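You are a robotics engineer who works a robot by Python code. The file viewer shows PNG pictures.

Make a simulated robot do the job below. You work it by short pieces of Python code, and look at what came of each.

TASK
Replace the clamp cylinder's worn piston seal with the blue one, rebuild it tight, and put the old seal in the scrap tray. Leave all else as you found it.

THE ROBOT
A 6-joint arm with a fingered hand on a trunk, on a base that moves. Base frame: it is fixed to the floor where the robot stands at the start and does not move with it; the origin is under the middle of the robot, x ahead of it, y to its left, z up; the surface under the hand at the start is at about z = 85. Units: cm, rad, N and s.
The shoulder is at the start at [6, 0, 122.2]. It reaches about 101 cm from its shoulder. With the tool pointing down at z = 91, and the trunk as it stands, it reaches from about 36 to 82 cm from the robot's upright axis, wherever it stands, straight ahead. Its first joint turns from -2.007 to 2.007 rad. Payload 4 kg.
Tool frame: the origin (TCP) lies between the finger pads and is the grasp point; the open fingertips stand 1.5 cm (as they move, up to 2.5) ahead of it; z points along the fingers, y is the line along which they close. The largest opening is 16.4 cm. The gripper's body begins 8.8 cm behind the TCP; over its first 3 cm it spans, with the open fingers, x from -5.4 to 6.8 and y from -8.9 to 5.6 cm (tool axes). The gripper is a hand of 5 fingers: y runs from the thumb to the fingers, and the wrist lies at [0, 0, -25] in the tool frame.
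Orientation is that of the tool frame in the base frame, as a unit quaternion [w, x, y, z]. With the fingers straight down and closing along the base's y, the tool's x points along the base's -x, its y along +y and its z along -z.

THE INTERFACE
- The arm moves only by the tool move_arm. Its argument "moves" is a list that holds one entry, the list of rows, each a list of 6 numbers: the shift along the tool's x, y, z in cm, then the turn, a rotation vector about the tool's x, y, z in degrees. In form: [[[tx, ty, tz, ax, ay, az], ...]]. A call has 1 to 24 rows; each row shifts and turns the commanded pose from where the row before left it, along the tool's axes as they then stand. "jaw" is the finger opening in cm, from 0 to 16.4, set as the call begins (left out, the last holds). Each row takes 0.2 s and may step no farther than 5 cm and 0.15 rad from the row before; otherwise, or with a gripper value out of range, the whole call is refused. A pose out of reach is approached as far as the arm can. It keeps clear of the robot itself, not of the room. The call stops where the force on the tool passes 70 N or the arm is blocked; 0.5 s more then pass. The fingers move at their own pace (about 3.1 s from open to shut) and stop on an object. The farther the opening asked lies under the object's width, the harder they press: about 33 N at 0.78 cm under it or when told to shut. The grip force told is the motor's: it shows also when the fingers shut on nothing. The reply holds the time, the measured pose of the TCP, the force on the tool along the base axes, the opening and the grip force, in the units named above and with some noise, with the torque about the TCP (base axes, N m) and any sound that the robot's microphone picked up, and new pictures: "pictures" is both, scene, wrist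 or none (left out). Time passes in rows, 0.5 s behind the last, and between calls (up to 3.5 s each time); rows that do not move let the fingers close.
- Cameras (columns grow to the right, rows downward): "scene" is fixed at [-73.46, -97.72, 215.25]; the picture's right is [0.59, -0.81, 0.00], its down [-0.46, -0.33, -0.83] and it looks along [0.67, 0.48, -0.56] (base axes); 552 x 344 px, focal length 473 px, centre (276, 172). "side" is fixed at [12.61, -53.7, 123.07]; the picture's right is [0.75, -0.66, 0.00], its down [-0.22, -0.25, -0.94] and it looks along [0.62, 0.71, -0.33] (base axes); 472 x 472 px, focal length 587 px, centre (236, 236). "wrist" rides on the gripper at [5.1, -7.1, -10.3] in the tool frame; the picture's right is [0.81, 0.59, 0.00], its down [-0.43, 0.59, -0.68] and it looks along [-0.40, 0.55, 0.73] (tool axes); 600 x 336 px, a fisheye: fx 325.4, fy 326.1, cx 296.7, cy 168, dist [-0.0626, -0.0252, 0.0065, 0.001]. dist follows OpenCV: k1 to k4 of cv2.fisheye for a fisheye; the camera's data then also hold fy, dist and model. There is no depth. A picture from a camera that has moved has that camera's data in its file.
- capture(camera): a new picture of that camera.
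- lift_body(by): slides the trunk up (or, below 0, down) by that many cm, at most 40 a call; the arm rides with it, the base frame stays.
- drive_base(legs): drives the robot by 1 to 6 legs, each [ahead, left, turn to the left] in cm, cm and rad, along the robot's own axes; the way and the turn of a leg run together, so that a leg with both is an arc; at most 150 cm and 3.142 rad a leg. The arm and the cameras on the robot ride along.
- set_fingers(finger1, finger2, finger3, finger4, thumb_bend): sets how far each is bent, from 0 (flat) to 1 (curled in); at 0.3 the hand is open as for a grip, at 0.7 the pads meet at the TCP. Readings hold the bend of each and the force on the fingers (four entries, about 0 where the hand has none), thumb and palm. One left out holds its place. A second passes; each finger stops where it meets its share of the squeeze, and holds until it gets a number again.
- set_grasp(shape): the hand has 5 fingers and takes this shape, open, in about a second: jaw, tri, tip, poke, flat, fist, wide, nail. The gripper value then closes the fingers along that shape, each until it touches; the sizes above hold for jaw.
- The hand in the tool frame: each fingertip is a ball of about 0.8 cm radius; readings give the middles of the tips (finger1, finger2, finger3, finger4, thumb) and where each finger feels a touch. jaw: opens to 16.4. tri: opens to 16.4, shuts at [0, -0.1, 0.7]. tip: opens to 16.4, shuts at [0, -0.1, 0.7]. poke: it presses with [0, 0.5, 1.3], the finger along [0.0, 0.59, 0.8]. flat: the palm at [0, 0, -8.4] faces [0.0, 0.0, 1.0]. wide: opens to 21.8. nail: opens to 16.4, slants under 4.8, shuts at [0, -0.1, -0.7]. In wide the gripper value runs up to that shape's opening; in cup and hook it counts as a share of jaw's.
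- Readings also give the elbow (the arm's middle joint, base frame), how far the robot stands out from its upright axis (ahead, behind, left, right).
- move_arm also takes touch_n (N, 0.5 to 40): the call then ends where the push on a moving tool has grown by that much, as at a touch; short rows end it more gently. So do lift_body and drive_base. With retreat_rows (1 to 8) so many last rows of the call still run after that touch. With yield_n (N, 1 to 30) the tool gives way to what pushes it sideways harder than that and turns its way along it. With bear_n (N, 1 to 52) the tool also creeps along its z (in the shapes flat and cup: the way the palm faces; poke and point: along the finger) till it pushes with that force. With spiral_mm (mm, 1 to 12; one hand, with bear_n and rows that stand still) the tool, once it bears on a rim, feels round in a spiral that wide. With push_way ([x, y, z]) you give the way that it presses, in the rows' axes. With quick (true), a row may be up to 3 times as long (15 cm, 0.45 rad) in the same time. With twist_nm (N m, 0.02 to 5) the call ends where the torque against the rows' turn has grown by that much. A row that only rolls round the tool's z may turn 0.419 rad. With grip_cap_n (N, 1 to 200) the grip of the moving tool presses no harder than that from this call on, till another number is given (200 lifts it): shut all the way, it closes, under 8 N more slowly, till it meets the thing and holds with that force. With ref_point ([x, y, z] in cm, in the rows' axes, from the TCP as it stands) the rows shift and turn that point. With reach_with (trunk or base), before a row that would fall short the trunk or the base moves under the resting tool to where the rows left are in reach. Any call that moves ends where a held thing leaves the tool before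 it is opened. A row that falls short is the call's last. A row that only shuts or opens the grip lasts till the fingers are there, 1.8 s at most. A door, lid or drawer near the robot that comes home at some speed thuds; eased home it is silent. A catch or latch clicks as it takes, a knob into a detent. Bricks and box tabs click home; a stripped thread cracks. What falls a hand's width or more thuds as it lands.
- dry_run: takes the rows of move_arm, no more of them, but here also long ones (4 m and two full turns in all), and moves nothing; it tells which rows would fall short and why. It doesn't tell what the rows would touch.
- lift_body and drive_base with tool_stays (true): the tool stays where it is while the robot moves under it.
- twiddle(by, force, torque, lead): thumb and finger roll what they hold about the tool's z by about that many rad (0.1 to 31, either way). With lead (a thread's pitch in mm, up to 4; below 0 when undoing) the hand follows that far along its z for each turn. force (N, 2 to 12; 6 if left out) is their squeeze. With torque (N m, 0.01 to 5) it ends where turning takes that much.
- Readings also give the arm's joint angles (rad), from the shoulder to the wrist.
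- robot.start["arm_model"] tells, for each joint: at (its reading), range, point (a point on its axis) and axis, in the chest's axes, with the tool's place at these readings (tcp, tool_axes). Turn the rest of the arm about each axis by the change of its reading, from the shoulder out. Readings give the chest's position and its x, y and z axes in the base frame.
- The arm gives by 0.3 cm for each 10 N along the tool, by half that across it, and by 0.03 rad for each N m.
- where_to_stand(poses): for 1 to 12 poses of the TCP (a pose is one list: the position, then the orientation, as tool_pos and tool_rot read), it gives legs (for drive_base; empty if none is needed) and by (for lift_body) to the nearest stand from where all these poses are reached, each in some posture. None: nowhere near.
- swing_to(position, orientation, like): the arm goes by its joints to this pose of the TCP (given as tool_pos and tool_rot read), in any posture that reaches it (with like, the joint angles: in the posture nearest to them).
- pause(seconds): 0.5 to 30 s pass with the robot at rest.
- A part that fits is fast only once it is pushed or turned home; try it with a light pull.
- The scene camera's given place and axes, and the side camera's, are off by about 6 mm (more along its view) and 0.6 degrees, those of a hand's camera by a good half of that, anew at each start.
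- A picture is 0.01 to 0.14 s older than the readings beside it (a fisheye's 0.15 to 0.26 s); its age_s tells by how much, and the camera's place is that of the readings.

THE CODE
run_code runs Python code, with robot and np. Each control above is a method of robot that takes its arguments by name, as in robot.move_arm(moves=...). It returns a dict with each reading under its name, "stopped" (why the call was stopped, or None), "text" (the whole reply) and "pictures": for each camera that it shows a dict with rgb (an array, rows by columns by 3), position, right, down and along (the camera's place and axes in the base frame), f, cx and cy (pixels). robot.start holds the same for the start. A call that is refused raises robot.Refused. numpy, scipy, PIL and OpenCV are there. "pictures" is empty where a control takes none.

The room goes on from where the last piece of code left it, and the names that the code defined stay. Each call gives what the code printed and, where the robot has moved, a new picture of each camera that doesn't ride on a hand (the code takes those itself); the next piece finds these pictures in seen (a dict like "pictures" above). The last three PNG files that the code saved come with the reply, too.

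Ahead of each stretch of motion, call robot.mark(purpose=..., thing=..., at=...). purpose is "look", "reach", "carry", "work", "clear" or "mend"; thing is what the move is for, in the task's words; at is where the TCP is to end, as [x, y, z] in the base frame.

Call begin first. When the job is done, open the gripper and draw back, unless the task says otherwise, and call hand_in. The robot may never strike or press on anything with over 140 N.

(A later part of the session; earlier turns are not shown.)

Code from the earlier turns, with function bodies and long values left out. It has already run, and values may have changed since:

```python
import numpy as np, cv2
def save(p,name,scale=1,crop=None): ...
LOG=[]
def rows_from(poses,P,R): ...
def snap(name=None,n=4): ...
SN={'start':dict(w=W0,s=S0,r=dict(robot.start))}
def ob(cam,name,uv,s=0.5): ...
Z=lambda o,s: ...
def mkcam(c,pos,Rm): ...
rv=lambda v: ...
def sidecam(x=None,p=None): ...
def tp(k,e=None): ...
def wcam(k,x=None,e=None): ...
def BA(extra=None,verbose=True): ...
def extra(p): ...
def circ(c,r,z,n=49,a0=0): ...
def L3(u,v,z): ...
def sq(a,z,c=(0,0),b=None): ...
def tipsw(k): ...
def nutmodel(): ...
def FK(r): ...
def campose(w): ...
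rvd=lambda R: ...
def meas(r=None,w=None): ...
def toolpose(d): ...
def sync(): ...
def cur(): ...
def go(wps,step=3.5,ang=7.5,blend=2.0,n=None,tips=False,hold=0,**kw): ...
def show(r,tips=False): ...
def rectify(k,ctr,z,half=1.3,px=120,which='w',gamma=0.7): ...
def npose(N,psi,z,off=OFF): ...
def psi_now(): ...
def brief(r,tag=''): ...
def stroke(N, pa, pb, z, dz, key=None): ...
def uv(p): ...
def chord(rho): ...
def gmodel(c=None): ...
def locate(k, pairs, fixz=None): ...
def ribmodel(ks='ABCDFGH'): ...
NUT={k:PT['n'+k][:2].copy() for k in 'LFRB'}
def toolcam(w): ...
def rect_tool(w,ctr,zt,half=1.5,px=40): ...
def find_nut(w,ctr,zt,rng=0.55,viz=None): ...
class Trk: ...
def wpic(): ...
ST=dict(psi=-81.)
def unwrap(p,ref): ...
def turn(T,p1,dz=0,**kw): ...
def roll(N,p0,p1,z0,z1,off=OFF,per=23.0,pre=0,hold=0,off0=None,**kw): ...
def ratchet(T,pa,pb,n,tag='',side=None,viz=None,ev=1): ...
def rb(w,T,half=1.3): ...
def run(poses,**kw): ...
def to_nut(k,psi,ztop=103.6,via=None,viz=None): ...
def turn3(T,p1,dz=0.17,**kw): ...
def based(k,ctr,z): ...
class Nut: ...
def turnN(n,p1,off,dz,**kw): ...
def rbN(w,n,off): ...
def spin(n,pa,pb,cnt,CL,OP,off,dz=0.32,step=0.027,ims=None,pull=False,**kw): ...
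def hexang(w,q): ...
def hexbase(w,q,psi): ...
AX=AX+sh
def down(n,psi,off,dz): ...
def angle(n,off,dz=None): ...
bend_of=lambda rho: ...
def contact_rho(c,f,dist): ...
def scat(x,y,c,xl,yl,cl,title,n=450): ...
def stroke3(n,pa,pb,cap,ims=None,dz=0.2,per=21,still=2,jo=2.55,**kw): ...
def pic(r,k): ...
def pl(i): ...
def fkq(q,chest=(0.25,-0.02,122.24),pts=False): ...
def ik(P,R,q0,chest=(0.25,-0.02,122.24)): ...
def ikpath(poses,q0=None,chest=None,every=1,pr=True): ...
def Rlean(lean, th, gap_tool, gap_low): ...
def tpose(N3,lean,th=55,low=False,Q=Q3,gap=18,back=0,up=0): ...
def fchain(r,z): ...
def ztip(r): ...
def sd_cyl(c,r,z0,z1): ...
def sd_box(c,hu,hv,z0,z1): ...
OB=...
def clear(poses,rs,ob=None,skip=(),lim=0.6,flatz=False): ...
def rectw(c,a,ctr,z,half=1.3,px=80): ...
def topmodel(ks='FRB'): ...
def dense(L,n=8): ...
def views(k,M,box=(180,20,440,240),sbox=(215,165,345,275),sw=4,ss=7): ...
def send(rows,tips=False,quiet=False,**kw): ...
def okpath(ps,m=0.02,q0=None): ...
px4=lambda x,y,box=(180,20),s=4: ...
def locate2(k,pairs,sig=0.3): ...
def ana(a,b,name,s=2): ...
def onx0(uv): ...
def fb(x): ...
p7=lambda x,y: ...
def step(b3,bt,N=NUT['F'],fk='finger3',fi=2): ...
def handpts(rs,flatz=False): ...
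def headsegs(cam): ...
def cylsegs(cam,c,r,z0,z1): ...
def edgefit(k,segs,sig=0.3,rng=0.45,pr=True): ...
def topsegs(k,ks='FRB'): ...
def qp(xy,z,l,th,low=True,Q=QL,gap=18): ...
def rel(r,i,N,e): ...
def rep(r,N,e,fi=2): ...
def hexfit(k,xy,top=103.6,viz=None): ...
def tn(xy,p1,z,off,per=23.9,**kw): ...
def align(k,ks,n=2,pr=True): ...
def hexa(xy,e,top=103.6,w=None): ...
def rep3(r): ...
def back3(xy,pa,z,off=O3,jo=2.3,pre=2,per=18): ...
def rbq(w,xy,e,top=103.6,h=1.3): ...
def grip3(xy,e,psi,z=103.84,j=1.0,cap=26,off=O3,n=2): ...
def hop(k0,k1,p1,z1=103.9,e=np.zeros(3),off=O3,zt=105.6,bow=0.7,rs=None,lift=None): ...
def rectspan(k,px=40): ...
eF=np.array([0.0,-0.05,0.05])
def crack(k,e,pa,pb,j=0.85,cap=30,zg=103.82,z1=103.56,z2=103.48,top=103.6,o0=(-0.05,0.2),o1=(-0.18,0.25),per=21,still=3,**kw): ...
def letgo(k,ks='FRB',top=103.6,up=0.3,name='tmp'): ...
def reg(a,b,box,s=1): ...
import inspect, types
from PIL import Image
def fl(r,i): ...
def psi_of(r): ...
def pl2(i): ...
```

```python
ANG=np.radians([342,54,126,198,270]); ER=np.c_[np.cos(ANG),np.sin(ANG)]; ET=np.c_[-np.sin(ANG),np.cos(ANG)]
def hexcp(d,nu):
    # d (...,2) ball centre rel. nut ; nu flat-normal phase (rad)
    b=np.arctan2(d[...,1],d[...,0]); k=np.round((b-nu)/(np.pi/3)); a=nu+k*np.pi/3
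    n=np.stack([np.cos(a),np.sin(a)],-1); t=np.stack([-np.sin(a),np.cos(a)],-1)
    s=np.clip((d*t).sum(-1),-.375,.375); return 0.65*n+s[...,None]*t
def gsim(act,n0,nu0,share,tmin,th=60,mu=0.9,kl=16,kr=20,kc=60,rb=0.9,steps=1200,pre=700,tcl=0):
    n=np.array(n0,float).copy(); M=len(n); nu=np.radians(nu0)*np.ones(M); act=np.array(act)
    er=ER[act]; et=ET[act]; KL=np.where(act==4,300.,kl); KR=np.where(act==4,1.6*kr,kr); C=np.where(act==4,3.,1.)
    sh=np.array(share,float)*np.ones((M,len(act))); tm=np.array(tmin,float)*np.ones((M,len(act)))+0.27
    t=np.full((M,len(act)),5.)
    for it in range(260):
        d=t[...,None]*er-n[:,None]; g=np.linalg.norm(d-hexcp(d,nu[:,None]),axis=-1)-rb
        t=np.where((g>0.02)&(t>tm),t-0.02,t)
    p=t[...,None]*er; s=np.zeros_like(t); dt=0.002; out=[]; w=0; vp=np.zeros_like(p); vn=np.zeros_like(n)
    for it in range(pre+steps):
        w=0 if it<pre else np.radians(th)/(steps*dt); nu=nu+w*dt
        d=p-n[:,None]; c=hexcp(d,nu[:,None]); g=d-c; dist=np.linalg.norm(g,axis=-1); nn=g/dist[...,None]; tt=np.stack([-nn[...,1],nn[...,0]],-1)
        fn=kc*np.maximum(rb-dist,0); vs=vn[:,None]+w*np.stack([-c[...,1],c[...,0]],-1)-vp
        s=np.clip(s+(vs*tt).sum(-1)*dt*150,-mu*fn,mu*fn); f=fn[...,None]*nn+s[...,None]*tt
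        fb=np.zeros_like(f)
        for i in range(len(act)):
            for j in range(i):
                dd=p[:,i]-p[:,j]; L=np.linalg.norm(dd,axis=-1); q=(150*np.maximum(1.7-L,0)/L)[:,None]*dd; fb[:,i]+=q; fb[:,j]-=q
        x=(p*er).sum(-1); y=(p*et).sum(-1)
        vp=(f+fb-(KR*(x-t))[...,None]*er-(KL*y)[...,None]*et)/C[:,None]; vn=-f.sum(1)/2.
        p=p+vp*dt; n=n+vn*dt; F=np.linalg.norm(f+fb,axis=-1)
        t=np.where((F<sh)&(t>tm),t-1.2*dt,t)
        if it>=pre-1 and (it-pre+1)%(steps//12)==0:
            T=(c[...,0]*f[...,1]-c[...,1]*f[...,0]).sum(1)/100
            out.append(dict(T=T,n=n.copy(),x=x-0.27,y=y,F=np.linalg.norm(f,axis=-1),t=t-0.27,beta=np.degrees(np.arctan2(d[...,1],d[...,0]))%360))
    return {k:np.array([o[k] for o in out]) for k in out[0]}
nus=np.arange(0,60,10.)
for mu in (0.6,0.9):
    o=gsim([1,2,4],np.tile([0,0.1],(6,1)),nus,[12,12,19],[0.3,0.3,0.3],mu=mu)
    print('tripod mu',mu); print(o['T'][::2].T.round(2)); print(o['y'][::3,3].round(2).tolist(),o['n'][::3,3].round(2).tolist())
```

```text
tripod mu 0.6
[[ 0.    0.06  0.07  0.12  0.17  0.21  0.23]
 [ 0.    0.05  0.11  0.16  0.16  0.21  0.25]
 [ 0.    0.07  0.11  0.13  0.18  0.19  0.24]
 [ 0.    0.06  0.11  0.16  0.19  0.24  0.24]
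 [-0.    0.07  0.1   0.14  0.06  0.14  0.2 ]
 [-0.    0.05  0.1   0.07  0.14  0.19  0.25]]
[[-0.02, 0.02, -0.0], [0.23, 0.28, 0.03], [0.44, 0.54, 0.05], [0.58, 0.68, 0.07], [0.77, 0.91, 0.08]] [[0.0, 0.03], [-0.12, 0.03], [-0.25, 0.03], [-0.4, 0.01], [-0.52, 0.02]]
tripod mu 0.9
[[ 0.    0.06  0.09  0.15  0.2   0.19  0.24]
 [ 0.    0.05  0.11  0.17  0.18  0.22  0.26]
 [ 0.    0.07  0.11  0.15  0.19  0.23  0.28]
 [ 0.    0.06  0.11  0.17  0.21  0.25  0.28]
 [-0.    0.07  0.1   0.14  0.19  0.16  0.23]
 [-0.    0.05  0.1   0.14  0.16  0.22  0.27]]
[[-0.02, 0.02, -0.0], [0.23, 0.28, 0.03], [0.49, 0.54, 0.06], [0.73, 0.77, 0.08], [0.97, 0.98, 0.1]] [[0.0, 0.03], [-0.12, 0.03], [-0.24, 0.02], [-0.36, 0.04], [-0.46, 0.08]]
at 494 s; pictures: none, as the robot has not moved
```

```python
src=inspect.getsource(gsim).replace("s+(vs*tt).sum(-1)*dt*150","s+((vs*tt).sum(-1)-s/cv)*dt*150").replace("tcl=0","cv=80.")
exec(src,globals())
import itertools,time
t0=time.time()
o=gsim([1,2,4],np.tile([0,0.1],(6,1)),nus,[12,12,19],[0.3,0.3,0.3],mu=.8); print('tripod',o['T'][::2].mean(1).round(2),o['T'].max(0).round(2))
G=np.array([(x,y,a) for x in np.arange(-1.3,0.1,.2) for y in np.arange(-1.1,0.7,.3) for a in nus])
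for name,act,sh,tm in [('t34',[2,3,4],[12,12,0],[0.5,0.5,0.3]),('t34 th8',[2,3,4],[12,12,8],[0.5,0.5,0.3]),('t234',[1,2,3,4],[9,9,9,12],[0.5]*4),('t3',[2,4],[13,13],[0.5,0.3]),('t24',[1,3,4],[13,10,10],[0.5,0.5,0.3])]:
    o=gsim(act,G[:,:2],G[:,2],sh,tm,mu=.8)
    T=o['T'].reshape(13,-1,6); sc_=np.sort(T,0)[-4:].mean(0).mean(1); idx=np.argsort(-sc_)[:3]
    for i in idx:
        j=i*6; print(name,G[j,:2].round(1),'score %.2f'%sc_[i],'T',T[::2,i].mean(1).round(2),'max/phase',T[:,i].max(0).round(2),'n',o['n'][::6,j:j+6].mean(1).round(2).tolist(),'F',o['F'][8,j:j+6].mean(0).round(),'t',o['t'][8,j:j+6].mean(0).round(1))
print(time.time()-t0)
```

```text
tripod [0.   0.06 0.1  0.14 0.17 0.2  0.21] [0.23 0.23 0.2  0.19 0.2  0.24]
t34 [-1.3  0.1] score 0.17 T [0.08 0.11 0.13 0.14 0.14 0.14 0.13] max/phase [0.18 0.19 0.21 0.19 0.19 0.16] n [[-0.95, -0.06], [-1.05, -0.07], [-1.08, 0.05]] F [12. 14. 14.] t [0.6 1.4 0.6]
t34 [-1.3 -0.2] score 0.16 T [0.08 0.1  0.11 0.12 0.12 0.12 0.12] max/phase [0.2  0.19 0.19 0.18 0.16 0.17] n [[-0.98, -0.29], [-1.04, -0.23], [-0.9, -0.06]] F [10. 13. 11.] t [0.5 1.5 0.9]
t34 [-1.1  0.4] score 0.16 T [0.06 0.09 0.12 0.13 0.13 0.1  0.1 ] max/phase [0.15 0.16 0.2  0.19 0.19 0.18] n [[-0.68, 0.27], [-0.74, 0.34], [-0.31, 0.42]] F [16.  9. 10.] t [1.  0.9 0.5]
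t34 th8 [-1.1 -0.2] score 0.19 T [0.07 0.1  0.13 0.15 0.17 0.18 0.14] max/phase [0.23 0.22 0.21 0.17 0.15 0.19] n [[-0.79, -0.13], [-0.83, -0.11], [-0.94, -0.04]] F [16. 14. 19.] t [0.5 1.2 0.7]
t34 th8 [-1.1 -0.5] score 0.18 T [0.06 0.1  0.12 0.15 0.15 0.12 0.09] max/phase [0.23 0.23 0.2  0.15 0.15 0.2 ] n [[-0.83, -0.33], [-0.82, -0.31], [-0.7, -0.06]] F [12. 14. 16.] t [0.5 1.3 1. ]
t34 th8 [-1.1 -0.8] score 0.16 T [0.03 0.07 0.1  0.12 0.13 0.1  0.08] max/phase [0.23 0.19 0.15 0.16 0.16 0.21] n [[-0.9, -0.46], [-0.88, -0.44], [-0.65, -0.16]] F [ 8. 14. 15.] t [0.5 1.4 1.1]
t234 [-0.5  0.1] score 0.23 T [0.02 0.09 0.13 0.17 0.19 0.21 0.21] max/phase [0.21 0.28 0.3  0.28 0.24 0.21] n [[-0.37, 0.11], [-0.5, 0.13], [-0.53, 0.2]] F [10. 13. 10. 16.] t [0.5 1.  1.  0.6]
t234 [-0.3  0.4] score 0.21 T [0.03 0.1  0.14 0.16 0.17 0.17 0.15] max/phase [0.22 0.22 0.26 0.25 0.22 0.19] n [[-0.24, 0.32], [-0.35, 0.32], [-0.26, 0.38]] F [10. 12.  7. 12.] t [0.7 1.1 0.8 0.5]
t234 [-0.7 -0.5] score 0.20 T [0.02 0.08 0.12 0.14 0.16 0.19 0.17] max/phase [0.19 0.25 0.25 0.25 0.24 0.2 ] n [[-0.52, -0.23], [-0.55, -0.21], [-0.47, -0.09]] F [ 5. 11. 10. 16.] t [0.5 0.7 1.3 0.9]
t3 [-0.5 -0.2] score 0.15 T [0.03 0.06 0.09 0.1  0.12 0.13 0.15] max/phase [0.12 0.15 0.2  0.2  0.18 0.16] n [[-0.38, -0.01], [-0.58, -0.07], [-0.76, -0.14]] F [17. 17.] t [0.6 0.7]
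t3 [-0.7  0.4] score 0.15 T [0.02 0.06 0.08 0.1  0.12 0.13 0.13] max/phase [0.15 0.11 0.15 0.2  0.19 0.17] n [[-0.56, 0.34], [-0.75, 0.28], [-0.92, 0.19]] F [17. 17.] t [1.  0.3]
t3 [-0.3 -0.5] score 0.14 T [0.01 0.05 0.07 0.09 0.12 0.13 0.14] max/phase [0.12 0.16 0.19 0.19 0.16 0.13] n [[-0.21, -0.06], [-0.41, -0.07], [-0.45, -0.05]] F [16. 17.] t [0.5 0.8]
t24 [-0.1  0.1] score 0.15 T [0.01 0.05 0.09 0.11 0.13 0.14 0.14] max/phase [0.15 0.19 0.2  0.18 0.15 0.11] n [[-0.07, 0.26], [-0.34, 0.28], [-0.55, 0.29]] F [14. 10.  9.] t [0.6 0.7 0.6]
t24 [-0.1 -0.2] score 0.14 T [0.02 0.06 0.09 0.11 0.12 0.13 0.12] max/phase [0.17 0.14 0.14 0.13 0.17 0.18] n [[-0.02, 0.01], [-0.15, 0.07], [-0.05, 0.08]] F [14. 10.  8.] t [0.5 0.7 0.9]
t24 [-0.3 -0.2] score 0.14 T [0.02 0.06 0.08 0.11 0.12 0.13 0.13] max/phase [0.15 0.18 0.17 0.17 0.14 0.12] n [[-0.21, 0.06], [-0.36, 0.09], [-0.44, 0.16]] F [13. 11. 11.] t [0.5 0.9 0.8]
4.0295422077178955
at 494 s; pictures: none, as the robot has not moved
```

```python
for mu in (0.7,1.1):
  for sh in ([6,6,10],[9,9,14],[12,12,19],[16,16,26]):
    o=gsim([1,2,4],np.tile([0,0.1],(6,1)),nus,sh,[0.2,0.2,0.2],mu=mu,th=72,steps=1200)
    print(mu,sh,o['T'][::2].mean(1).round(2),o['T'].max(0).round(2),'n',o['n'][::4].mean(1).round(2).tolist(),'x',o['x'][-1].mean(0).round(2),'y',o['y'][-1].mean(0).round(2),'beta',o['beta'][-1].mean(0).round(),'F',o['F'][-1].mean(0).round())
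print(hexa(NUT['F'],eF))
```

```text
0.7 [6, 6, 10] [0.   0.08 0.1  0.12 0.13 0.1  0.08] [0.16 0.15 0.16 0.15 0.17 0.17] n [[0.0, 0.09], [-0.09, 0.09], [-0.09, 0.12], [0.18, 0.18]] x [1.34 1.1  0.93] y [0.25 0.4  0.02] beta [ 66. 152. 263.] F [10.  8. 11.]
0.7 [9, 9, 14] [0.   0.08 0.12 0.14 0.17 0.2  0.15] [0.21 0.22 0.21 0.2  0.23 0.24] n [[0.0, 0.06], [-0.13, 0.05], [-0.14, 0.07], [0.05, 0.15]] x [1.21 1.07 0.94] y [0.46 0.57 0.03] beta [ 71. 155. 270.] F [13. 11. 17.]
0.7 [12, 12, 19] [0.   0.07 0.12 0.16 0.19 0.21 0.2 ] [0.26 0.24 0.21 0.22 0.26 0.24] n [[0.0, 0.05], [-0.15, 0.04], [-0.21, 0.05], [-0.15, 0.11]] x [1.01 1.05 0.84] y [0.65 0.78 0.06] beta [ 74. 159. 280.] F [15. 16. 24.]
0.7 [16, 16, 26] [0.   0.06 0.11 0.14 0.17 0.2  0.2 ] [0.26 0.23 0.21 0.2  0.22 0.23] n [[0.0, -0.04], [-0.16, -0.05], [-0.28, -0.04], [-0.29, 0.01]] x [0.78 0.94 0.79] y [0.79 0.98 0.08] beta [ 78. 162. 289.] F [17. 20. 30.]
1.1 [6, 6, 10] [0.   0.08 0.13 0.16 0.17 0.19 0.17] [0.22 0.22 0.21 0.2  0.25 0.24] n [[0.0, 0.09], [-0.13, 0.09], [-0.13, 0.13], [0.02, 0.19]] x [1.3  1.16 0.98] y [0.46 0.58 0.04] beta [ 68. 155. 271.] F [11. 10. 13.]
1.1 [9, 9, 14] [0.   0.08 0.13 0.18 0.21 0.22 0.22] [0.27 0.24 0.22 0.24 0.29 0.27] n [[0.0, 0.06], [-0.14, 0.05], [-0.22, 0.07], [-0.15, 0.12]] x [1.09 1.13 0.91] y [0.64 0.75 0.06] beta [ 72. 156. 279.] F [13. 14. 21.]
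1.1 [12, 12, 19] [0.   0.07 0.12 0.16 0.2  0.23 0.24] [0.28 0.25 0.22 0.24 0.27 0.26] n [[0.0, 0.05], [-0.15, 0.04], [-0.26, 0.05], [-0.28, 0.09]] x [0.91 1.09 0.81] y [0.83 0.89 0.08] beta [ 77. 158. 287.] F [16. 18. 28.]
1.1 [16, 16, 26] [0.   0.06 0.11 0.14 0.18 0.21 0.22] [0.27 0.23 0.21 0.2  0.22 0.24] n [[0.0, -0.04], [-0.16, -0.05], [-0.29, -0.04], [-0.37, -0.01]] x [0.73 0.95 0.78] y [0.87 1.04 0.09] beta [ 79. 162. 294.] F [17. 21. 33.]
(35, 36, 0.64, array([ 0.15, -0.02]))
at 494 s; pictures: none, as the robot has not moved
```

```python
def cstroke(k,e,pa,pb,j=0.9,cap=22,zg=103.83,z1=103.63,z2=103.55,top=103.6,o0=(0.0,0.17),o1=(-0.3,0.15),per=25.5,still=3,**kw):
    dz=top-103.6; xy=np.array(NUT[k])-e[:2]; o0=np.r_[o0,0]; o1=np.r_[o1,0]
    P0,R0=cur(); ps=[npose(xy,pa,zg+dz-e[2],o0)]*still+[npose(xy,pa,z1+dz-e[2],o0)]
    n=int(np.ceil(abs(pb-pa)/per)); ps+=[npose(xy,pa+(pb-pa)*(i+1)/n,z1+dz-e[2]+(z2-z1)*(i+1)/n,o0+(o1-o0)*(i+1)/n) for i in range(n)]
    r=send(rows_from(ps,P0,R0),jaw=j,grip_cap_n=cap,quiet=True,quick=True,**kw); ST['psi']=float(pb) if not r['stopped'] else unwrap(psi_now(),pb); rep3(r); return r
def cback(k,e,pa,pm=None,zg=103.85,top=103.6,o0=(0.0,0.17),jo=2.7,wait=3,hold=1):
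    dz=top-103.6; xy=np.array(NUT[k])-e[:2]; o0=np.r_[o0,0]; p0=ST['psi']; P0,R0=cur()
    if pm is None: pm=p0+np.sign(pa-p0)*min(abs(pa-p0),28)
    ps=[npose(xy,(p0+pm)/2,P0[2]+0.1,o0),npose(xy,pm,zg+dz-e[2],o0)]+[npose(xy,pm,zg+dz-e[2],o0)]*wait
    n=int(np.ceil(abs(pa-pm)/22)); ps+=[npose(xy,pm+(pa-pm)*(i+1)/n,zg+dz-e[2],o0) for i in range(n)]; ps+=[ps[-1]]*hold
    r=send(rows_from(ps,P0,R0),jaw=jo,quiet=True,quick=True); ST['psi']=float(pa) if not r['stopped'] else unwrap(psi_now(),pa); rep3(r); return r
def sidepic(name,box=(215,165,345,365),s=4):
    p=robot.capture(camera='side')['pictures']['side']; im=p['rgb'][box[1]:box[3],box[0]:box[2]]
    return cv2.resize(im,None,fx=s,fy=s,interpolation=cv2.INTER_CUBIC)
def wcrop(w=None,box=(200,30,420,230),s=4):
    w=w or wpic(); return cv2.resize(w['rgb'][box[1]:box[3],box[0]:box[2]],None,fx=s,fy=s,interpolation=cv2.INTER_CUBIC)
robot.mark(purpose='work',thing='nut',at=[55.5,-11.2,103.6])
tn(np.array(NUT['F'])-eF[:2],-194,103.83-eF[2],np.array([0,0.17,0]))
r=cstroke('F',eF,-194,-122)
a=wcrop(); b=sidepic('')
r=cback('F',eF,-172)
c=wcrop()
eF=align('tmp','FRB',3); print(eF.round(2),hexa(NUT['F'],eF),hexfit('tmp',np.array(NUT['F'])))
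Image.fromarray(np.hstack([a,b,c])).save('/tmp/a.png')
```

```text
t 497.6 w 1.25 F [-2.4, -2.7, 3.8] Mz -0.29 ff [25.9, 13.1, 14.1] lag [20, 34] rho [1.22 1.4  0.93] z [0.49 0.49 0.4 ]  
t 499.4 w 2.74 F [0.7, 0.6, 0.0] Mz -0.01 ff [0.0, 0.1, 0.0] lag [2, 0] rho [2.19 2.1  2.08] z [0.64 0.61 0.74]  
edgefit tmp shift [-0.11 -0.08  0.02] score 0.64 vs CMD [-0.03 -0.09  0.11]
[-0.03 -0.09  0.11] (5, 2, 0.52, array([0.06, 0.09])) (2, 0.91, 0.06)
at 499 s; pictures: scene, side
```

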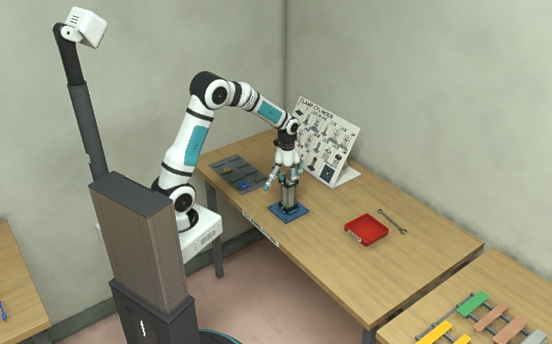

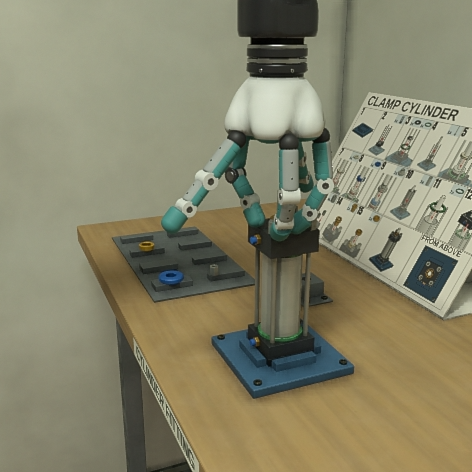

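View /tmp/a.png

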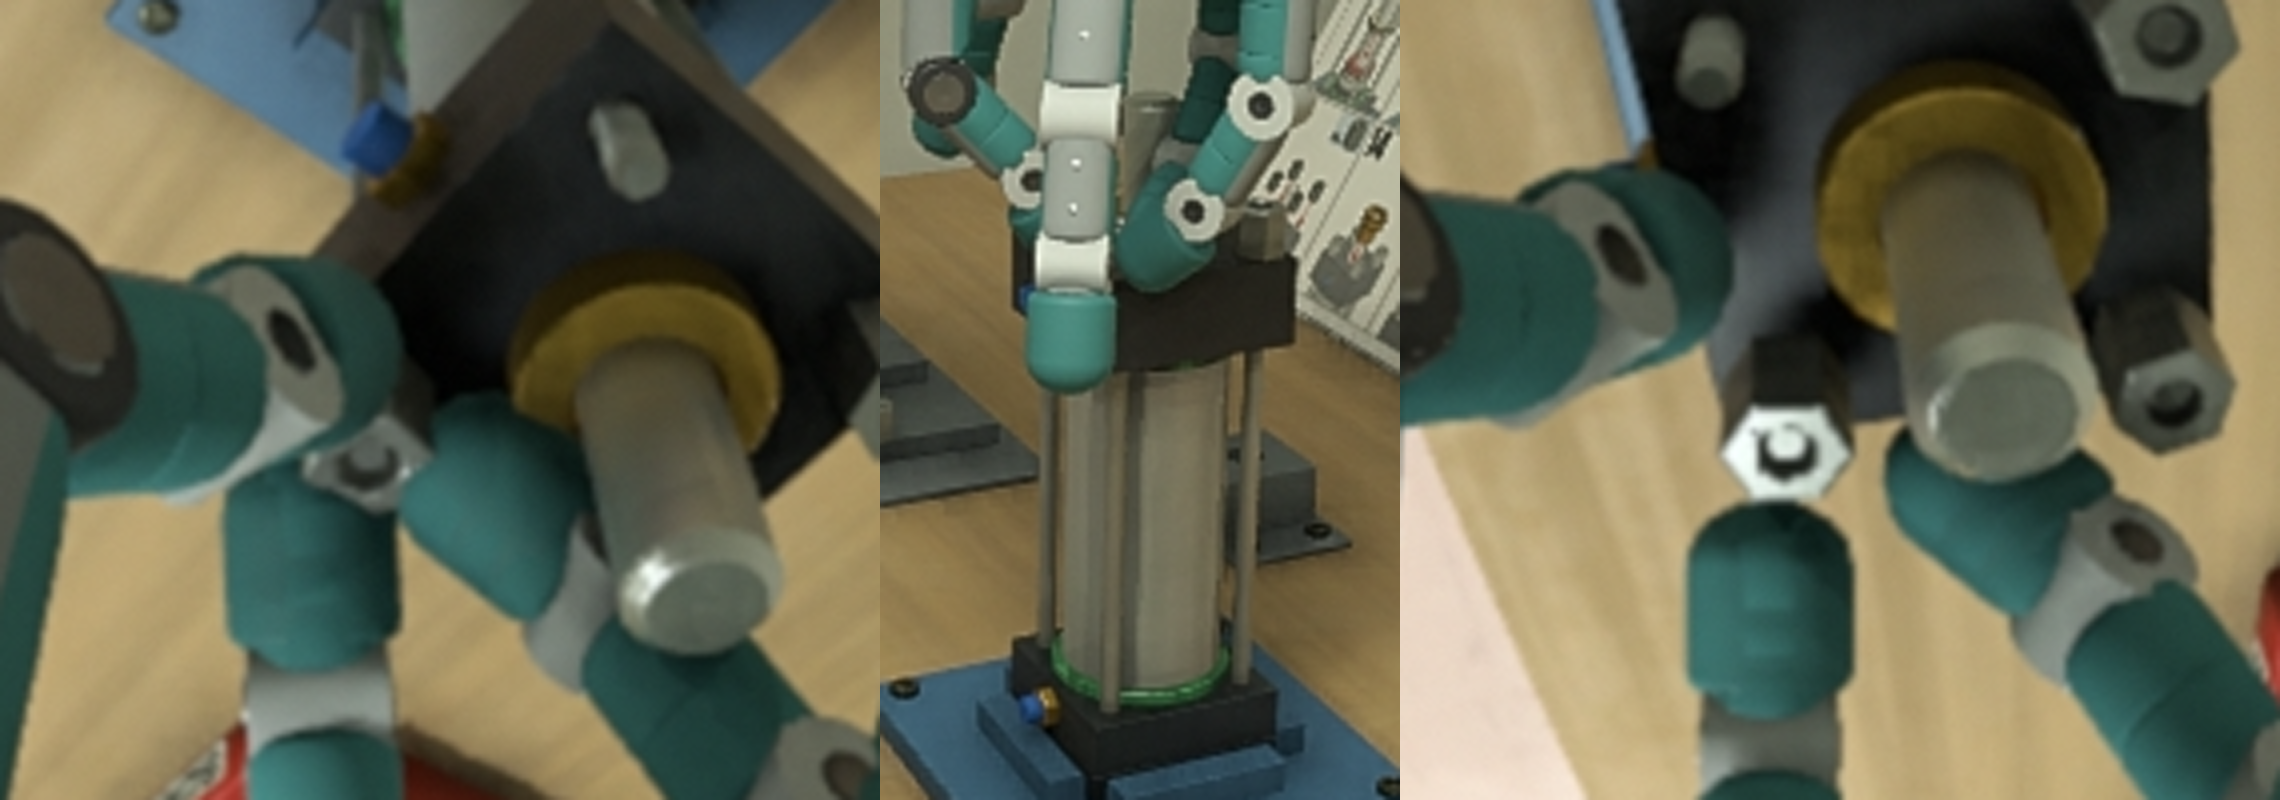

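```python
import os
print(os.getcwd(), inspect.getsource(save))
print(a.shape,b.shape,c.shape, os.path.exists('/tmp/a.png'))
Image.fromarray(np.hstack([a,b,c])).save('st1.png')
```

```text
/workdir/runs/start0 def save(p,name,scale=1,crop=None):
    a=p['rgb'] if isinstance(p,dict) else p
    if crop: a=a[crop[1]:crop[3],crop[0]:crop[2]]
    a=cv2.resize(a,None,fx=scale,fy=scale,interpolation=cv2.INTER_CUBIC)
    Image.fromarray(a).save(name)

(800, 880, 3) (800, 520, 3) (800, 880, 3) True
at 499 s; pictures: none, as the robot has not moved
```

```python
HEX={'F':3,'B':56,'R':23}; TOT={'F':0,'B':0,'R':0}
def cyc(k,e,pa,pb,ks='FRB',**kw):
    top=kw.get('top',103.6)
    r=cstroke(k,e,pa,pb,**kw); w=wpic()
    r2=cback(k,e,pa,top=top)
    e2=align('tmp',ks,3,pr=False); h=hexa(NUT[k],e2,top); h2=hexfit('tmp',np.array(NUT[k]),top)
    print('   e',e2.round(2),'hex',h[:3],h2,'gain',(h[0]-HEX[k])%60); HEX[k]=h[0]
    return e2,r,np.hstack([wcrop(w,s=2),wcrop(SN['tmp']['w'],s=2)])
tn(np.array(NUT['F'])-eF[:2],-194,103.83-eF[2],np.array([0,0.17,0]))
ims=[]
for i in range(2):
    e2,r,im=cyc('F',eF,-194,-126); ims.append(im)
    if np.abs(e2-eF).max()>0.3: break
save(np.vstack(ims),'st2.png')
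```

```text
t 502.6 w 1.05 F [0.1, -2.4, 0.5] Mz -0.06 ff [4.1, 5.3, 3.7] lag [2, 18] rho [0.97 1.28 0.76] z [0.32 0.48 0.25]  
t 505.0 w 2.73 F [-0.1, -0.3, -0.3] Mz 0.02 ff [0.0, 0.0, 0.0] lag [0, 0] rho [2.04 2.15 2.11] z [0.59 0.76 0.65]  
   e [-0.15 -0.08 -0.01] hex (10, 9, 0.54) (12, 0.87, 0.06) gain 7
t 507.8 w 1.69 F [-2.4, -3.0, 5.6] Mz -0.18 ff [21.8, 15.1, 17.2] lag [6, 14] rho [1.25 1.44 1.  ] z [0.37 0.49 0.33]  
t 509.8 w 2.74 F [0.3, -0.3, 0.0] Mz 0.01 ff [0.0, 0.0, 0.1] lag [1, 2] rho [2.07 2.13 2.11] z [0.58 0.73 0.59]  
   e [-0.08 -0.1  -0.06] hex (4, 7, 0.62) (10, 0.89, 0.05) gain 54
at 510 s; pictures: scene, side, st2.png
```

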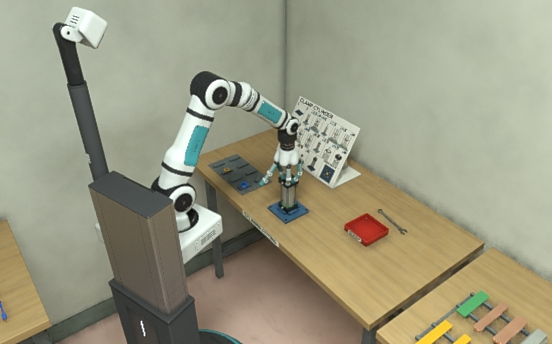

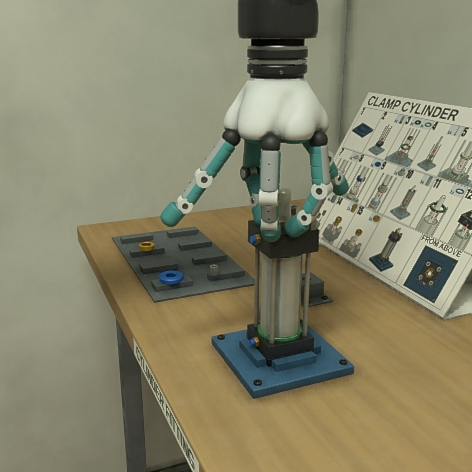

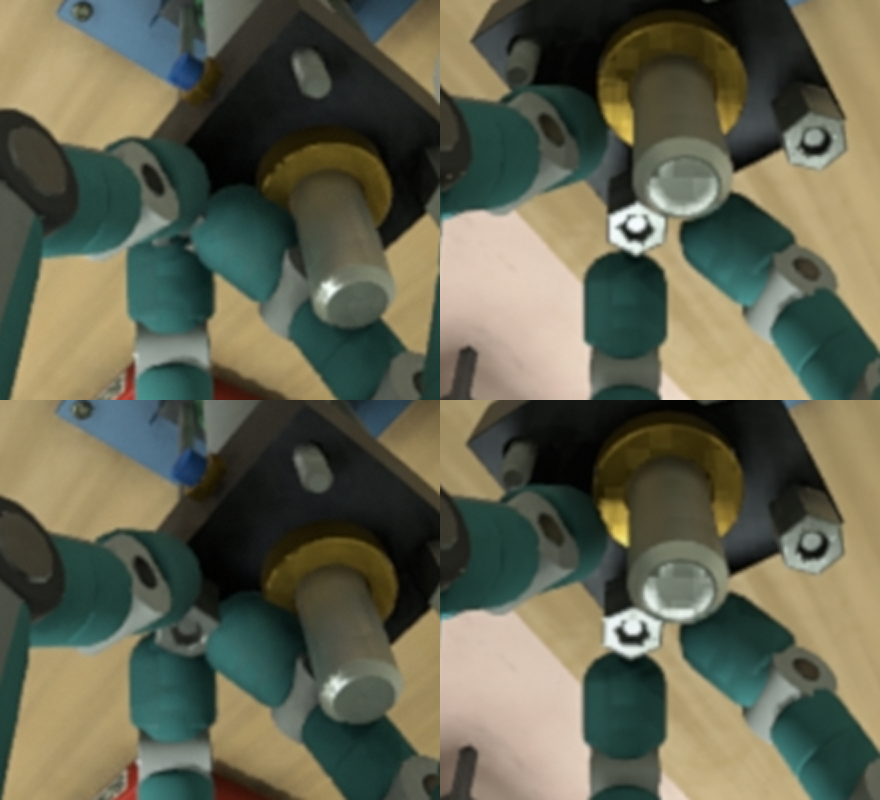

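```python
HEX['F']=7
e2,r,im=cyc('F',eF,-194,-158,o1=(-0.15,0.16),z2=103.6); save(im,'st3.png')
```

```text
t 512.3 w 1.25 F [-1.7, -2.6, 1.7] Mz -0.02 ff [6.7, 8.7, 10.5] lag [0, 5] rho [1.09 1.27 0.81] z [0.46 0.49 0.28]  
t 514.1 w 2.82 F [0.2, 0.8, -0.3] Mz -0.01 ff [0.1, 0.0, 0.1] lag [2, -2] rho [2.21 2.2  2.02] z [0.56 0.63 0.56]  
   e [-0.17 -0.09 -0.07] hex (31, 37, 0.45) (38, 0.87, 0.02) gain 24
at 514 s; pictures: scene, side, st3.png
```

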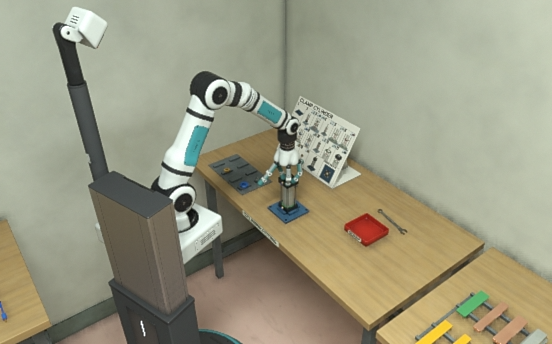

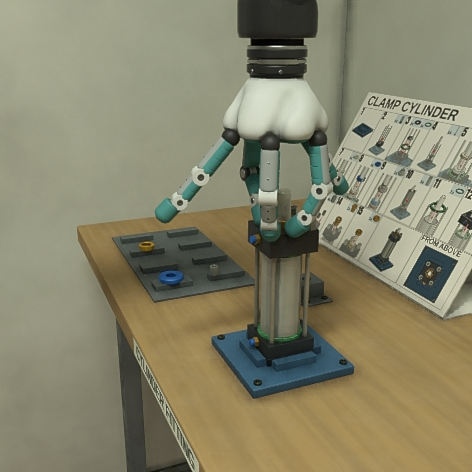

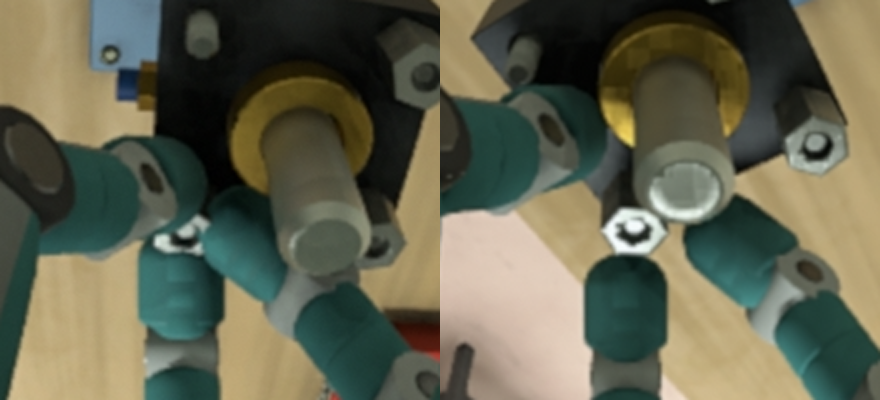

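```python
HEX['F']=37
ps=hop('F','R',-104,z1=103.85,e=np.array([-0.1,-0.05,0.03]),off=np.array([0,0.17,0]))
print(len(ps)); print(clear(ps,[11.5,2.15,2.15,11.5,2.15]))
```

```text
14
{'rod': (-0.29, '2.3', 2), 'gland': (-0.52, '2.3', 0), 'head': (-0.06, '2.3', 13), 'nR': (-0.03, 'T.2', 0), 'nB': (-0.43, 'T.2', 13)}
-0.52
at 514 s; pictures: none, as the robot has not moved
```

```python
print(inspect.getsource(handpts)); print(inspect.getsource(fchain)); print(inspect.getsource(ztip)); print(OB.keys())
mine={'FA','ANG','ER','ET','G','a','b','c','T','o','TOT','HEX','nus','src','keys','names','out','tw','ims','im','fl','idx','sc_','t0','sh','tm','act','name','mu','i','j','r','p','s','l','k','v','R','e2','ps'}
for n,f in list(globals().items()):
    fs=[f] if isinstance(f,types.FunctionType) else ([x for x in vars(f).values() if isinstance(x,types.FunctionType)] if isinstance(f,type) else [])
    for g in fs:
        if g.__globals__ is globals():
            import dis
            def gl(co):
                S={x.argval for x in dis.get_instructions(co) if x.opname=='LOAD_GLOBAL'}
                for cc in co.co_consts:
                    if isinstance(cc,types.CodeType): S|=gl(cc)
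                return S
            u=gl(g.__code__)&mine
            if u: print(n,u)
```

```text
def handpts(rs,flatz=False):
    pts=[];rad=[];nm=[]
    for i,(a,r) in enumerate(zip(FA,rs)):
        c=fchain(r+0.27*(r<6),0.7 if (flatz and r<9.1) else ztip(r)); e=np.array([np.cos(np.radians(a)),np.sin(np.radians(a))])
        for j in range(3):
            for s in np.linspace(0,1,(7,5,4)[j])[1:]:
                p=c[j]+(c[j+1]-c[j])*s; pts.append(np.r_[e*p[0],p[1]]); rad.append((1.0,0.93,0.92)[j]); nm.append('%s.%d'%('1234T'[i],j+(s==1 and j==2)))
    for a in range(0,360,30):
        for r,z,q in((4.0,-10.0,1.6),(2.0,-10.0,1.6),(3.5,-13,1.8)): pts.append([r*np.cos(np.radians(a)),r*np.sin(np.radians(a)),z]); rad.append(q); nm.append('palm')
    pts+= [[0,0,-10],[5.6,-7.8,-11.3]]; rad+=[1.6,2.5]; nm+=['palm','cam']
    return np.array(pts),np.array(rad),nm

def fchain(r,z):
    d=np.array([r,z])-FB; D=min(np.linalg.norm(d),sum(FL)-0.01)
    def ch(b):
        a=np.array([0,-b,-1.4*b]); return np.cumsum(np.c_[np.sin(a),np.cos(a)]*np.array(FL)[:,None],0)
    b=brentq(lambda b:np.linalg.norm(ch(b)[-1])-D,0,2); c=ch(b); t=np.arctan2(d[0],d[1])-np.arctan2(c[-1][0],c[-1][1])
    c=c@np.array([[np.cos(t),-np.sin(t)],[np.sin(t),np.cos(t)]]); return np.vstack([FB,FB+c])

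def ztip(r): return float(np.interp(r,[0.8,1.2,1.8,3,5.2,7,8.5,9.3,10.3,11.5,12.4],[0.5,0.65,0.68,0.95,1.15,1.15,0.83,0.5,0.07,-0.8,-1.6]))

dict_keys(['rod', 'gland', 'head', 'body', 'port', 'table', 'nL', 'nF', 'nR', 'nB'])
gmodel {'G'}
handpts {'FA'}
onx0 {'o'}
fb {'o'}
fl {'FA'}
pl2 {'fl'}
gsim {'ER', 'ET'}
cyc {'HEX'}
at 514 s; pictures: none, as the robot has not moved
```

```python
FA=[342,54,126,198,270]; G=np.array(AX[:2])
print(clear(ps,[11.5,2.15,2.15,11.5,2.15],skip=('nL',)))
```

```text
{'rod': (0.18, 'T.3', 10), 'gland': (-0.13, 'T.3', 13), 'head': (-0.06, 'T.3', 13), 'nF': (-0.42, 'T.2', 13), 'nR': (0.4, '2.3', 8)}
-0.42
at 514 s; pictures: none, as the robot has not moved
```

```python
robot.mark(purpose='reach',thing='nut',at=[59.6,-12.5,103.8])
ps=hop('F','R',-102,z1=103.87,e=np.array([-0.05,-0.03,0.03]),off=np.array([0,0.17,0]))
r=run(ps+[ps[-1]],jaw=2.35,quiet=True); ST['psi']=-102.; rep3(r)
eR=align('tmp','FRB',3); print(eR.round(2),hexa(NUT['R'],eR),hexfit('tmp',np.array(NUT['R'])))
save(np.hstack([wcrop(SN['tmp']['w'],s=2),sidepic('',s=2)]),'st4.png')
```

```text
t 517.3 w 2.35 F [0.4, -0.4, -0.2] Mz 0.03 ff [0.0, 0.1, 0.1] lag [0, -1] rho [2.   2.02 2.05] z [0.53 0.61 0.7 ]  
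edgefit tmp shift [ 0.04 -0.2  -0.02] score 0.59 vs CMD [ 0.03 -0.11  0.03]
[ 0.03 -0.11  0.03] (18, 27, 0.49, array([ 0.13, -0.05])) (32, 0.75, 0.06)
at 517 s; pictures: scene, side, st4.png
```

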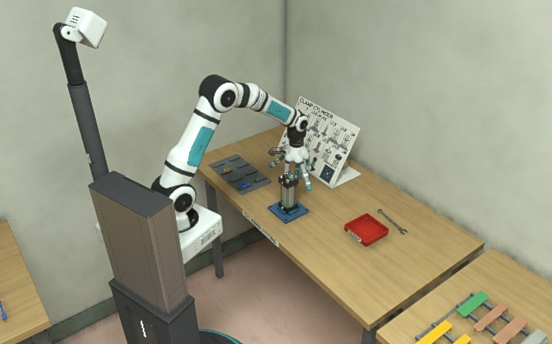

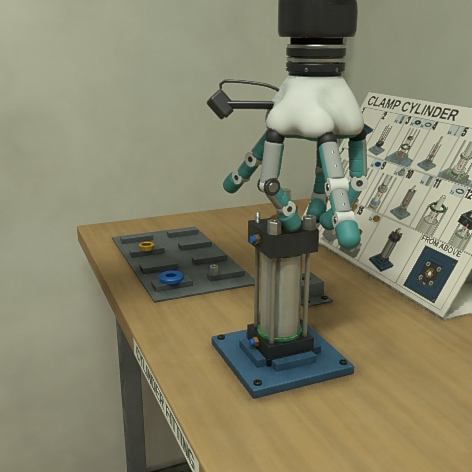

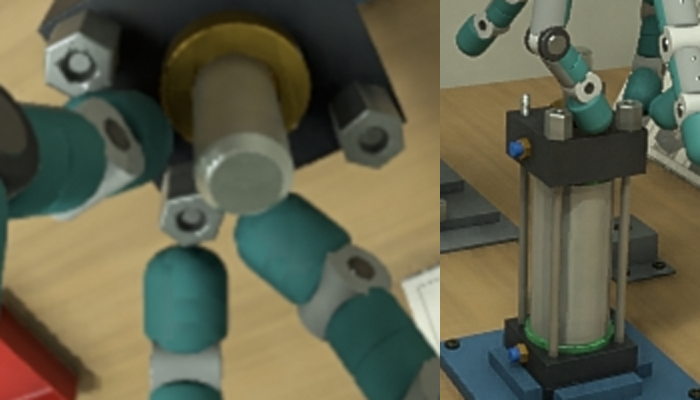

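```python
def cyc(k,e,pa,pb,ks='FRB',jo=2.5,pback=None,**kw):
    top=kw.get('top',103.6)
    r=cstroke(k,e,pa,pb,**kw); w=wpic()
    r2=cback(k,e,pa if pback is None else pback,top=top,jo=jo)
    e2=align('tmp',ks,3,pr=False); h=hexa(NUT[k],e2,top); h2=hexfit('tmp',np.array(NUT[k]),top)
    print('   e',e2.round(2),'hex',h[:3],h2,'gain',(h[1]-HEX[k])%60); HEX[k]=h[1]
    return e2,r,np.hstack([wcrop(w,s=2),wcrop(SN['tmp']['w'],s=2)])
HEX['R']=26
robot.mark(purpose='work',thing='nut',at=[59.6,-12.5,103.6])
e2,r,im=cyc('R',eR,-103,-32); save(im,'st5.png')
```

```text
t 519.2 w 1.78 F [2.4, -0.4, 3.0] Mz -0.18 ff [21.1, 10.0, 17.0] lag [23, 10] rho [1.32 1.38 1.13] z [0.43 0.48 0.45]  
t 521.3 w 2.43 F [-0.2, 0.3, -0.1] Mz 0.01 ff [0.0, 0.0, 0.1] lag [4, 4] rho [1.8  1.89 1.81] z [0.61 0.61 0.57]  
   e [ 0.1  -0.13 -0.02] hex (20, 15, 0.5) (14, 0.69, 0.03) gain 49
at 521 s; pictures: scene, side, st5.png
```

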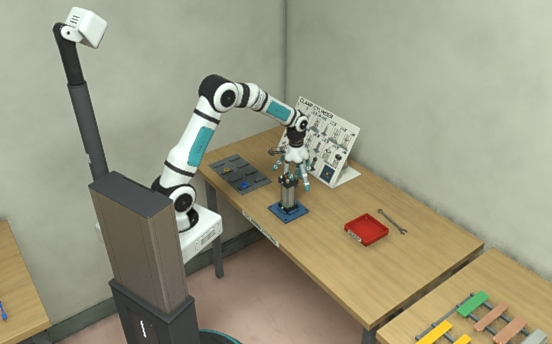

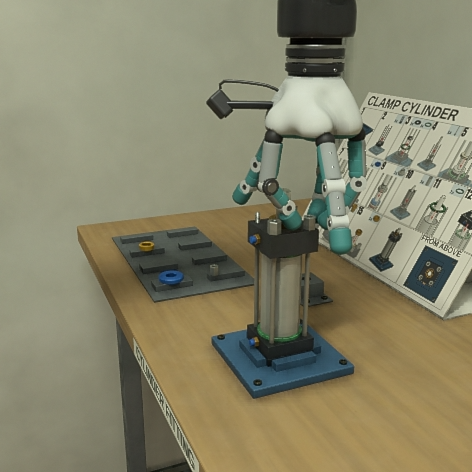

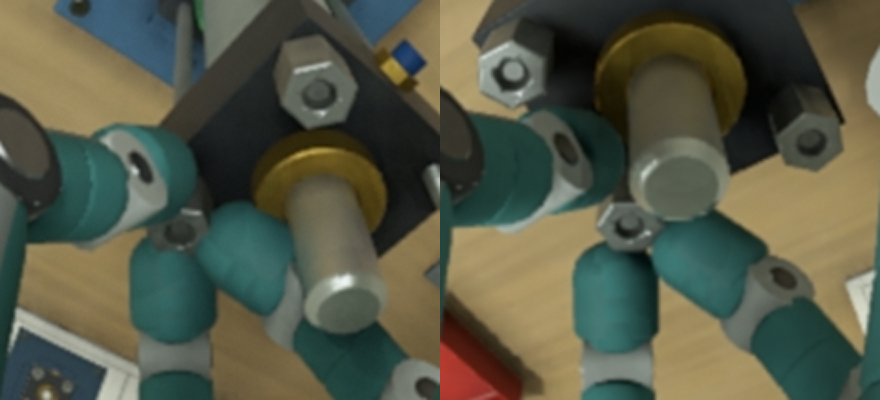

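```python
e2,r,im=cyc('R',eR,-103,-58,o1=(-0.18,0.16),z2=103.6,jo=2.7,pback=-85); save(im,'st6.png')
```

```text
t 523.6 w 1.64 F [1.3, -2.6, 1.5] Mz -0.06 ff [12.0, 12.1, 17.8] lag [12, 9] rho [1.25 1.39 1.1 ] z [0.5  0.47 0.43]  
t 525.3 w 2.62 F [0.4, 0.0, -0.2] Mz -0.01 ff [0.1, 0.0, 0.1] lag [0, 3] rho [2.09 2.04 2.09] z [0.65 0.56 0.63]  
   e [ 0.07 -0.03 -0.08] hex (32, 37, 0.61) (38, 0.87, 0.13) gain 22
at 525 s; pictures: scene, side, st6.png
```

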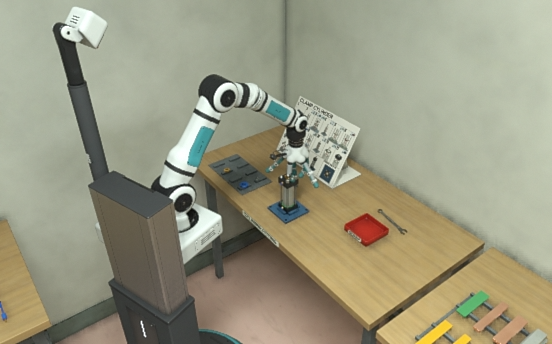

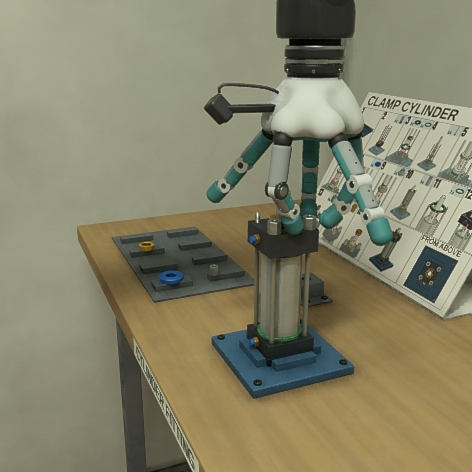

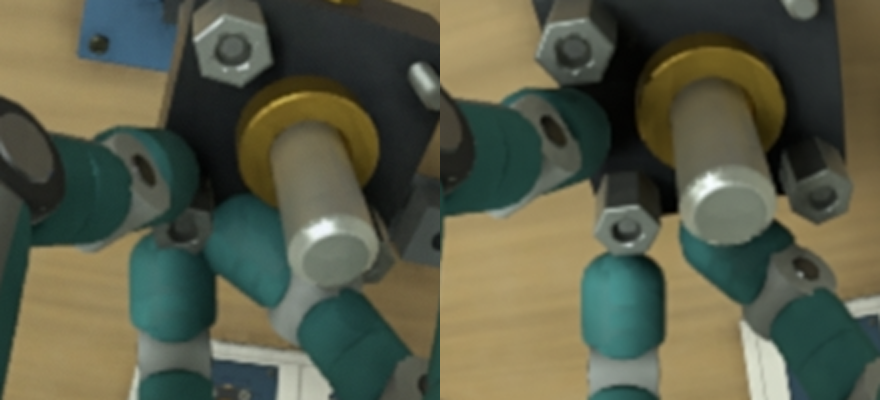

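```python
tn(np.array(NUT['R'])-eR[:2],-102,103.83-eR[2],np.array([0,0.17,0]))
e2,r,im=cyc('R',eR,-102,-46,o1=(-0.2,0.16),z2=103.6,jo=2.7,pback=-70); save(im,'st7.png')
```

```text
t 528.6 w 1.12 F [1.7, -0.5, 2.2] Mz -0.06 ff [7.7, 6.2, 9.1] lag [11, 1] rho [0.94 1.25 0.9 ] z [0.48 0.51 0.42]  
t 530.3 w 2.82 F [0.2, -0.8, 1.4] Mz 0.03 ff [0.0, 0.0, 0.1] lag [0, -1] rho [2.16 2.22 2.09] z [0.59 0.82 0.67]  
   e [ 0.15  0.   -0.02] hex (2, 13, 0.5) (14, 0.94, 0.11) gain 36
at 530 s; pictures: scene, side, st7.png
```

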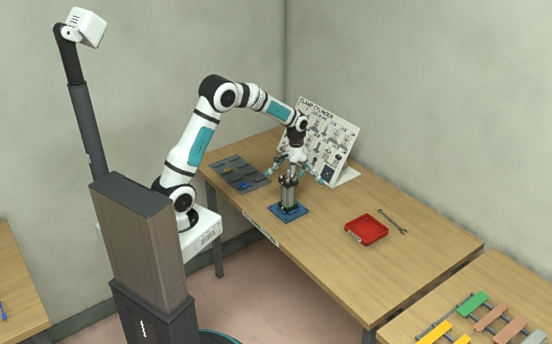

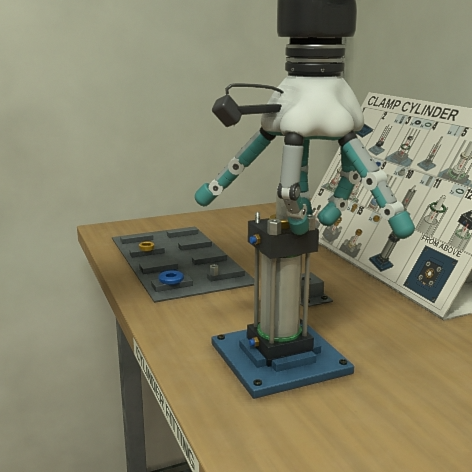

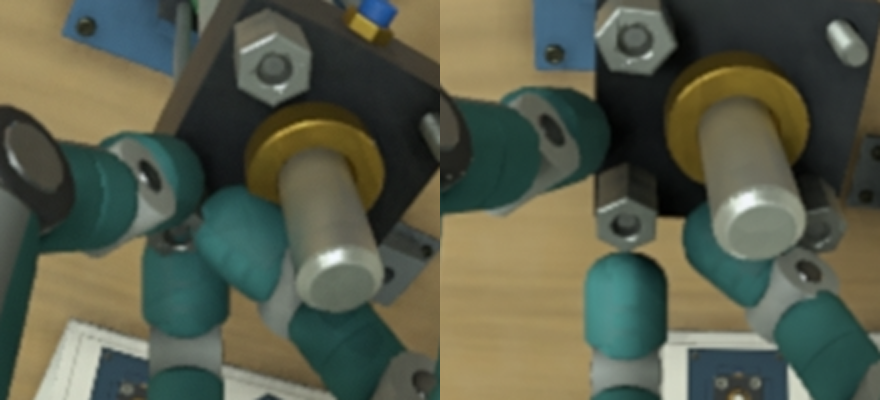

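```python
robot.mark(purpose='reach',thing='nut',at=[60.9,-8.5,103.8])
ps=hop('R','B',-11,z1=103.87,e=np.array([0.08,0.0,0.0]),off=np.array([0,0.17,0]))
clear(ps,[11.5,2.0,2.0,11.5,2.0],skip=('nL',))
r=run(ps+[ps[-1]],jaw=2.35,quiet=True); ST['psi']=-11.; rep3(r)
eB=align('tmp','FRB',3); print(eB.round(2),hexa(NUT['B'],eB),hexfit('tmp',np.array(NUT['B'])))
save(np.hstack([wcrop(SN['tmp']['w'],s=2),sidepic('',s=2)]),'st4.png')
```

```text
{'rod': (0.52, 'T.3', 7), 'gland': (-0.02, 'T.3', 9), 'head': (0.02, 'T.3', 9), 'nR': (-0.32, 'T.2', 9), 'nB': (0.23, '2.2', 0)}
t 533.0 w 2.3 F [-0.8, 0.1, -0.2] Mz -0.02 ff [0.0, 0.1, 0.0] lag [2, -1] rho [1.91 2.   1.97] z [0.6  0.59 0.79]  
edgefit tmp shift [ 0.04 -0.11 -0.09] score 0.68 vs CMD [-0.09  0.01 -0.1 ]
[-0.09  0.01 -0.1 ] (7, 2, 0.53, array([-0.07,  0.06])) (2, 0.77, 0.16)
at 533 s; pictures: scene, side, st4.png
```

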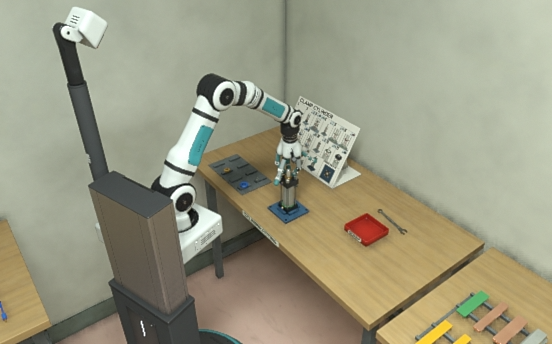

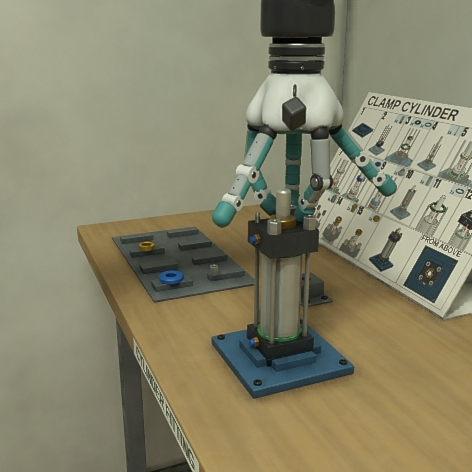

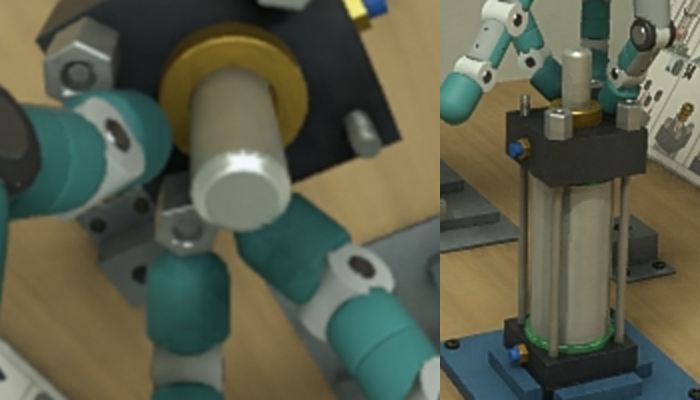

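```python
HEX['B']=1
robot.mark(purpose='work',thing='nut',at=[60.9,-8.5,103.6])
e2,r,im=cyc('B',eB,-13,58,jo=2.7,pback=-7); save(im,'st5.png')
```

```text
t 534.9 w 1.63 F [1.0, 3.0, 1.5] Mz -0.11 ff [14.5, 10.4, 17.6] lag [24, 25] rho [1.42 1.19 0.94] z [0.35 0.4  0.26]  
t 537.0 w 2.7 F [0.6, 0.6, 0.1] Mz 0.0 ff [0.0, 0.0, 0.0] lag [0, 1] rho [2.11 2.13 2.14] z [0.58 0.71 0.57]  
   e [ 0.02  0.06 -0.06] hex (23, 22, 0.4) (20, 0.85, 0.08) gain 21
at 537 s; pictures: scene, side, st5.png
```

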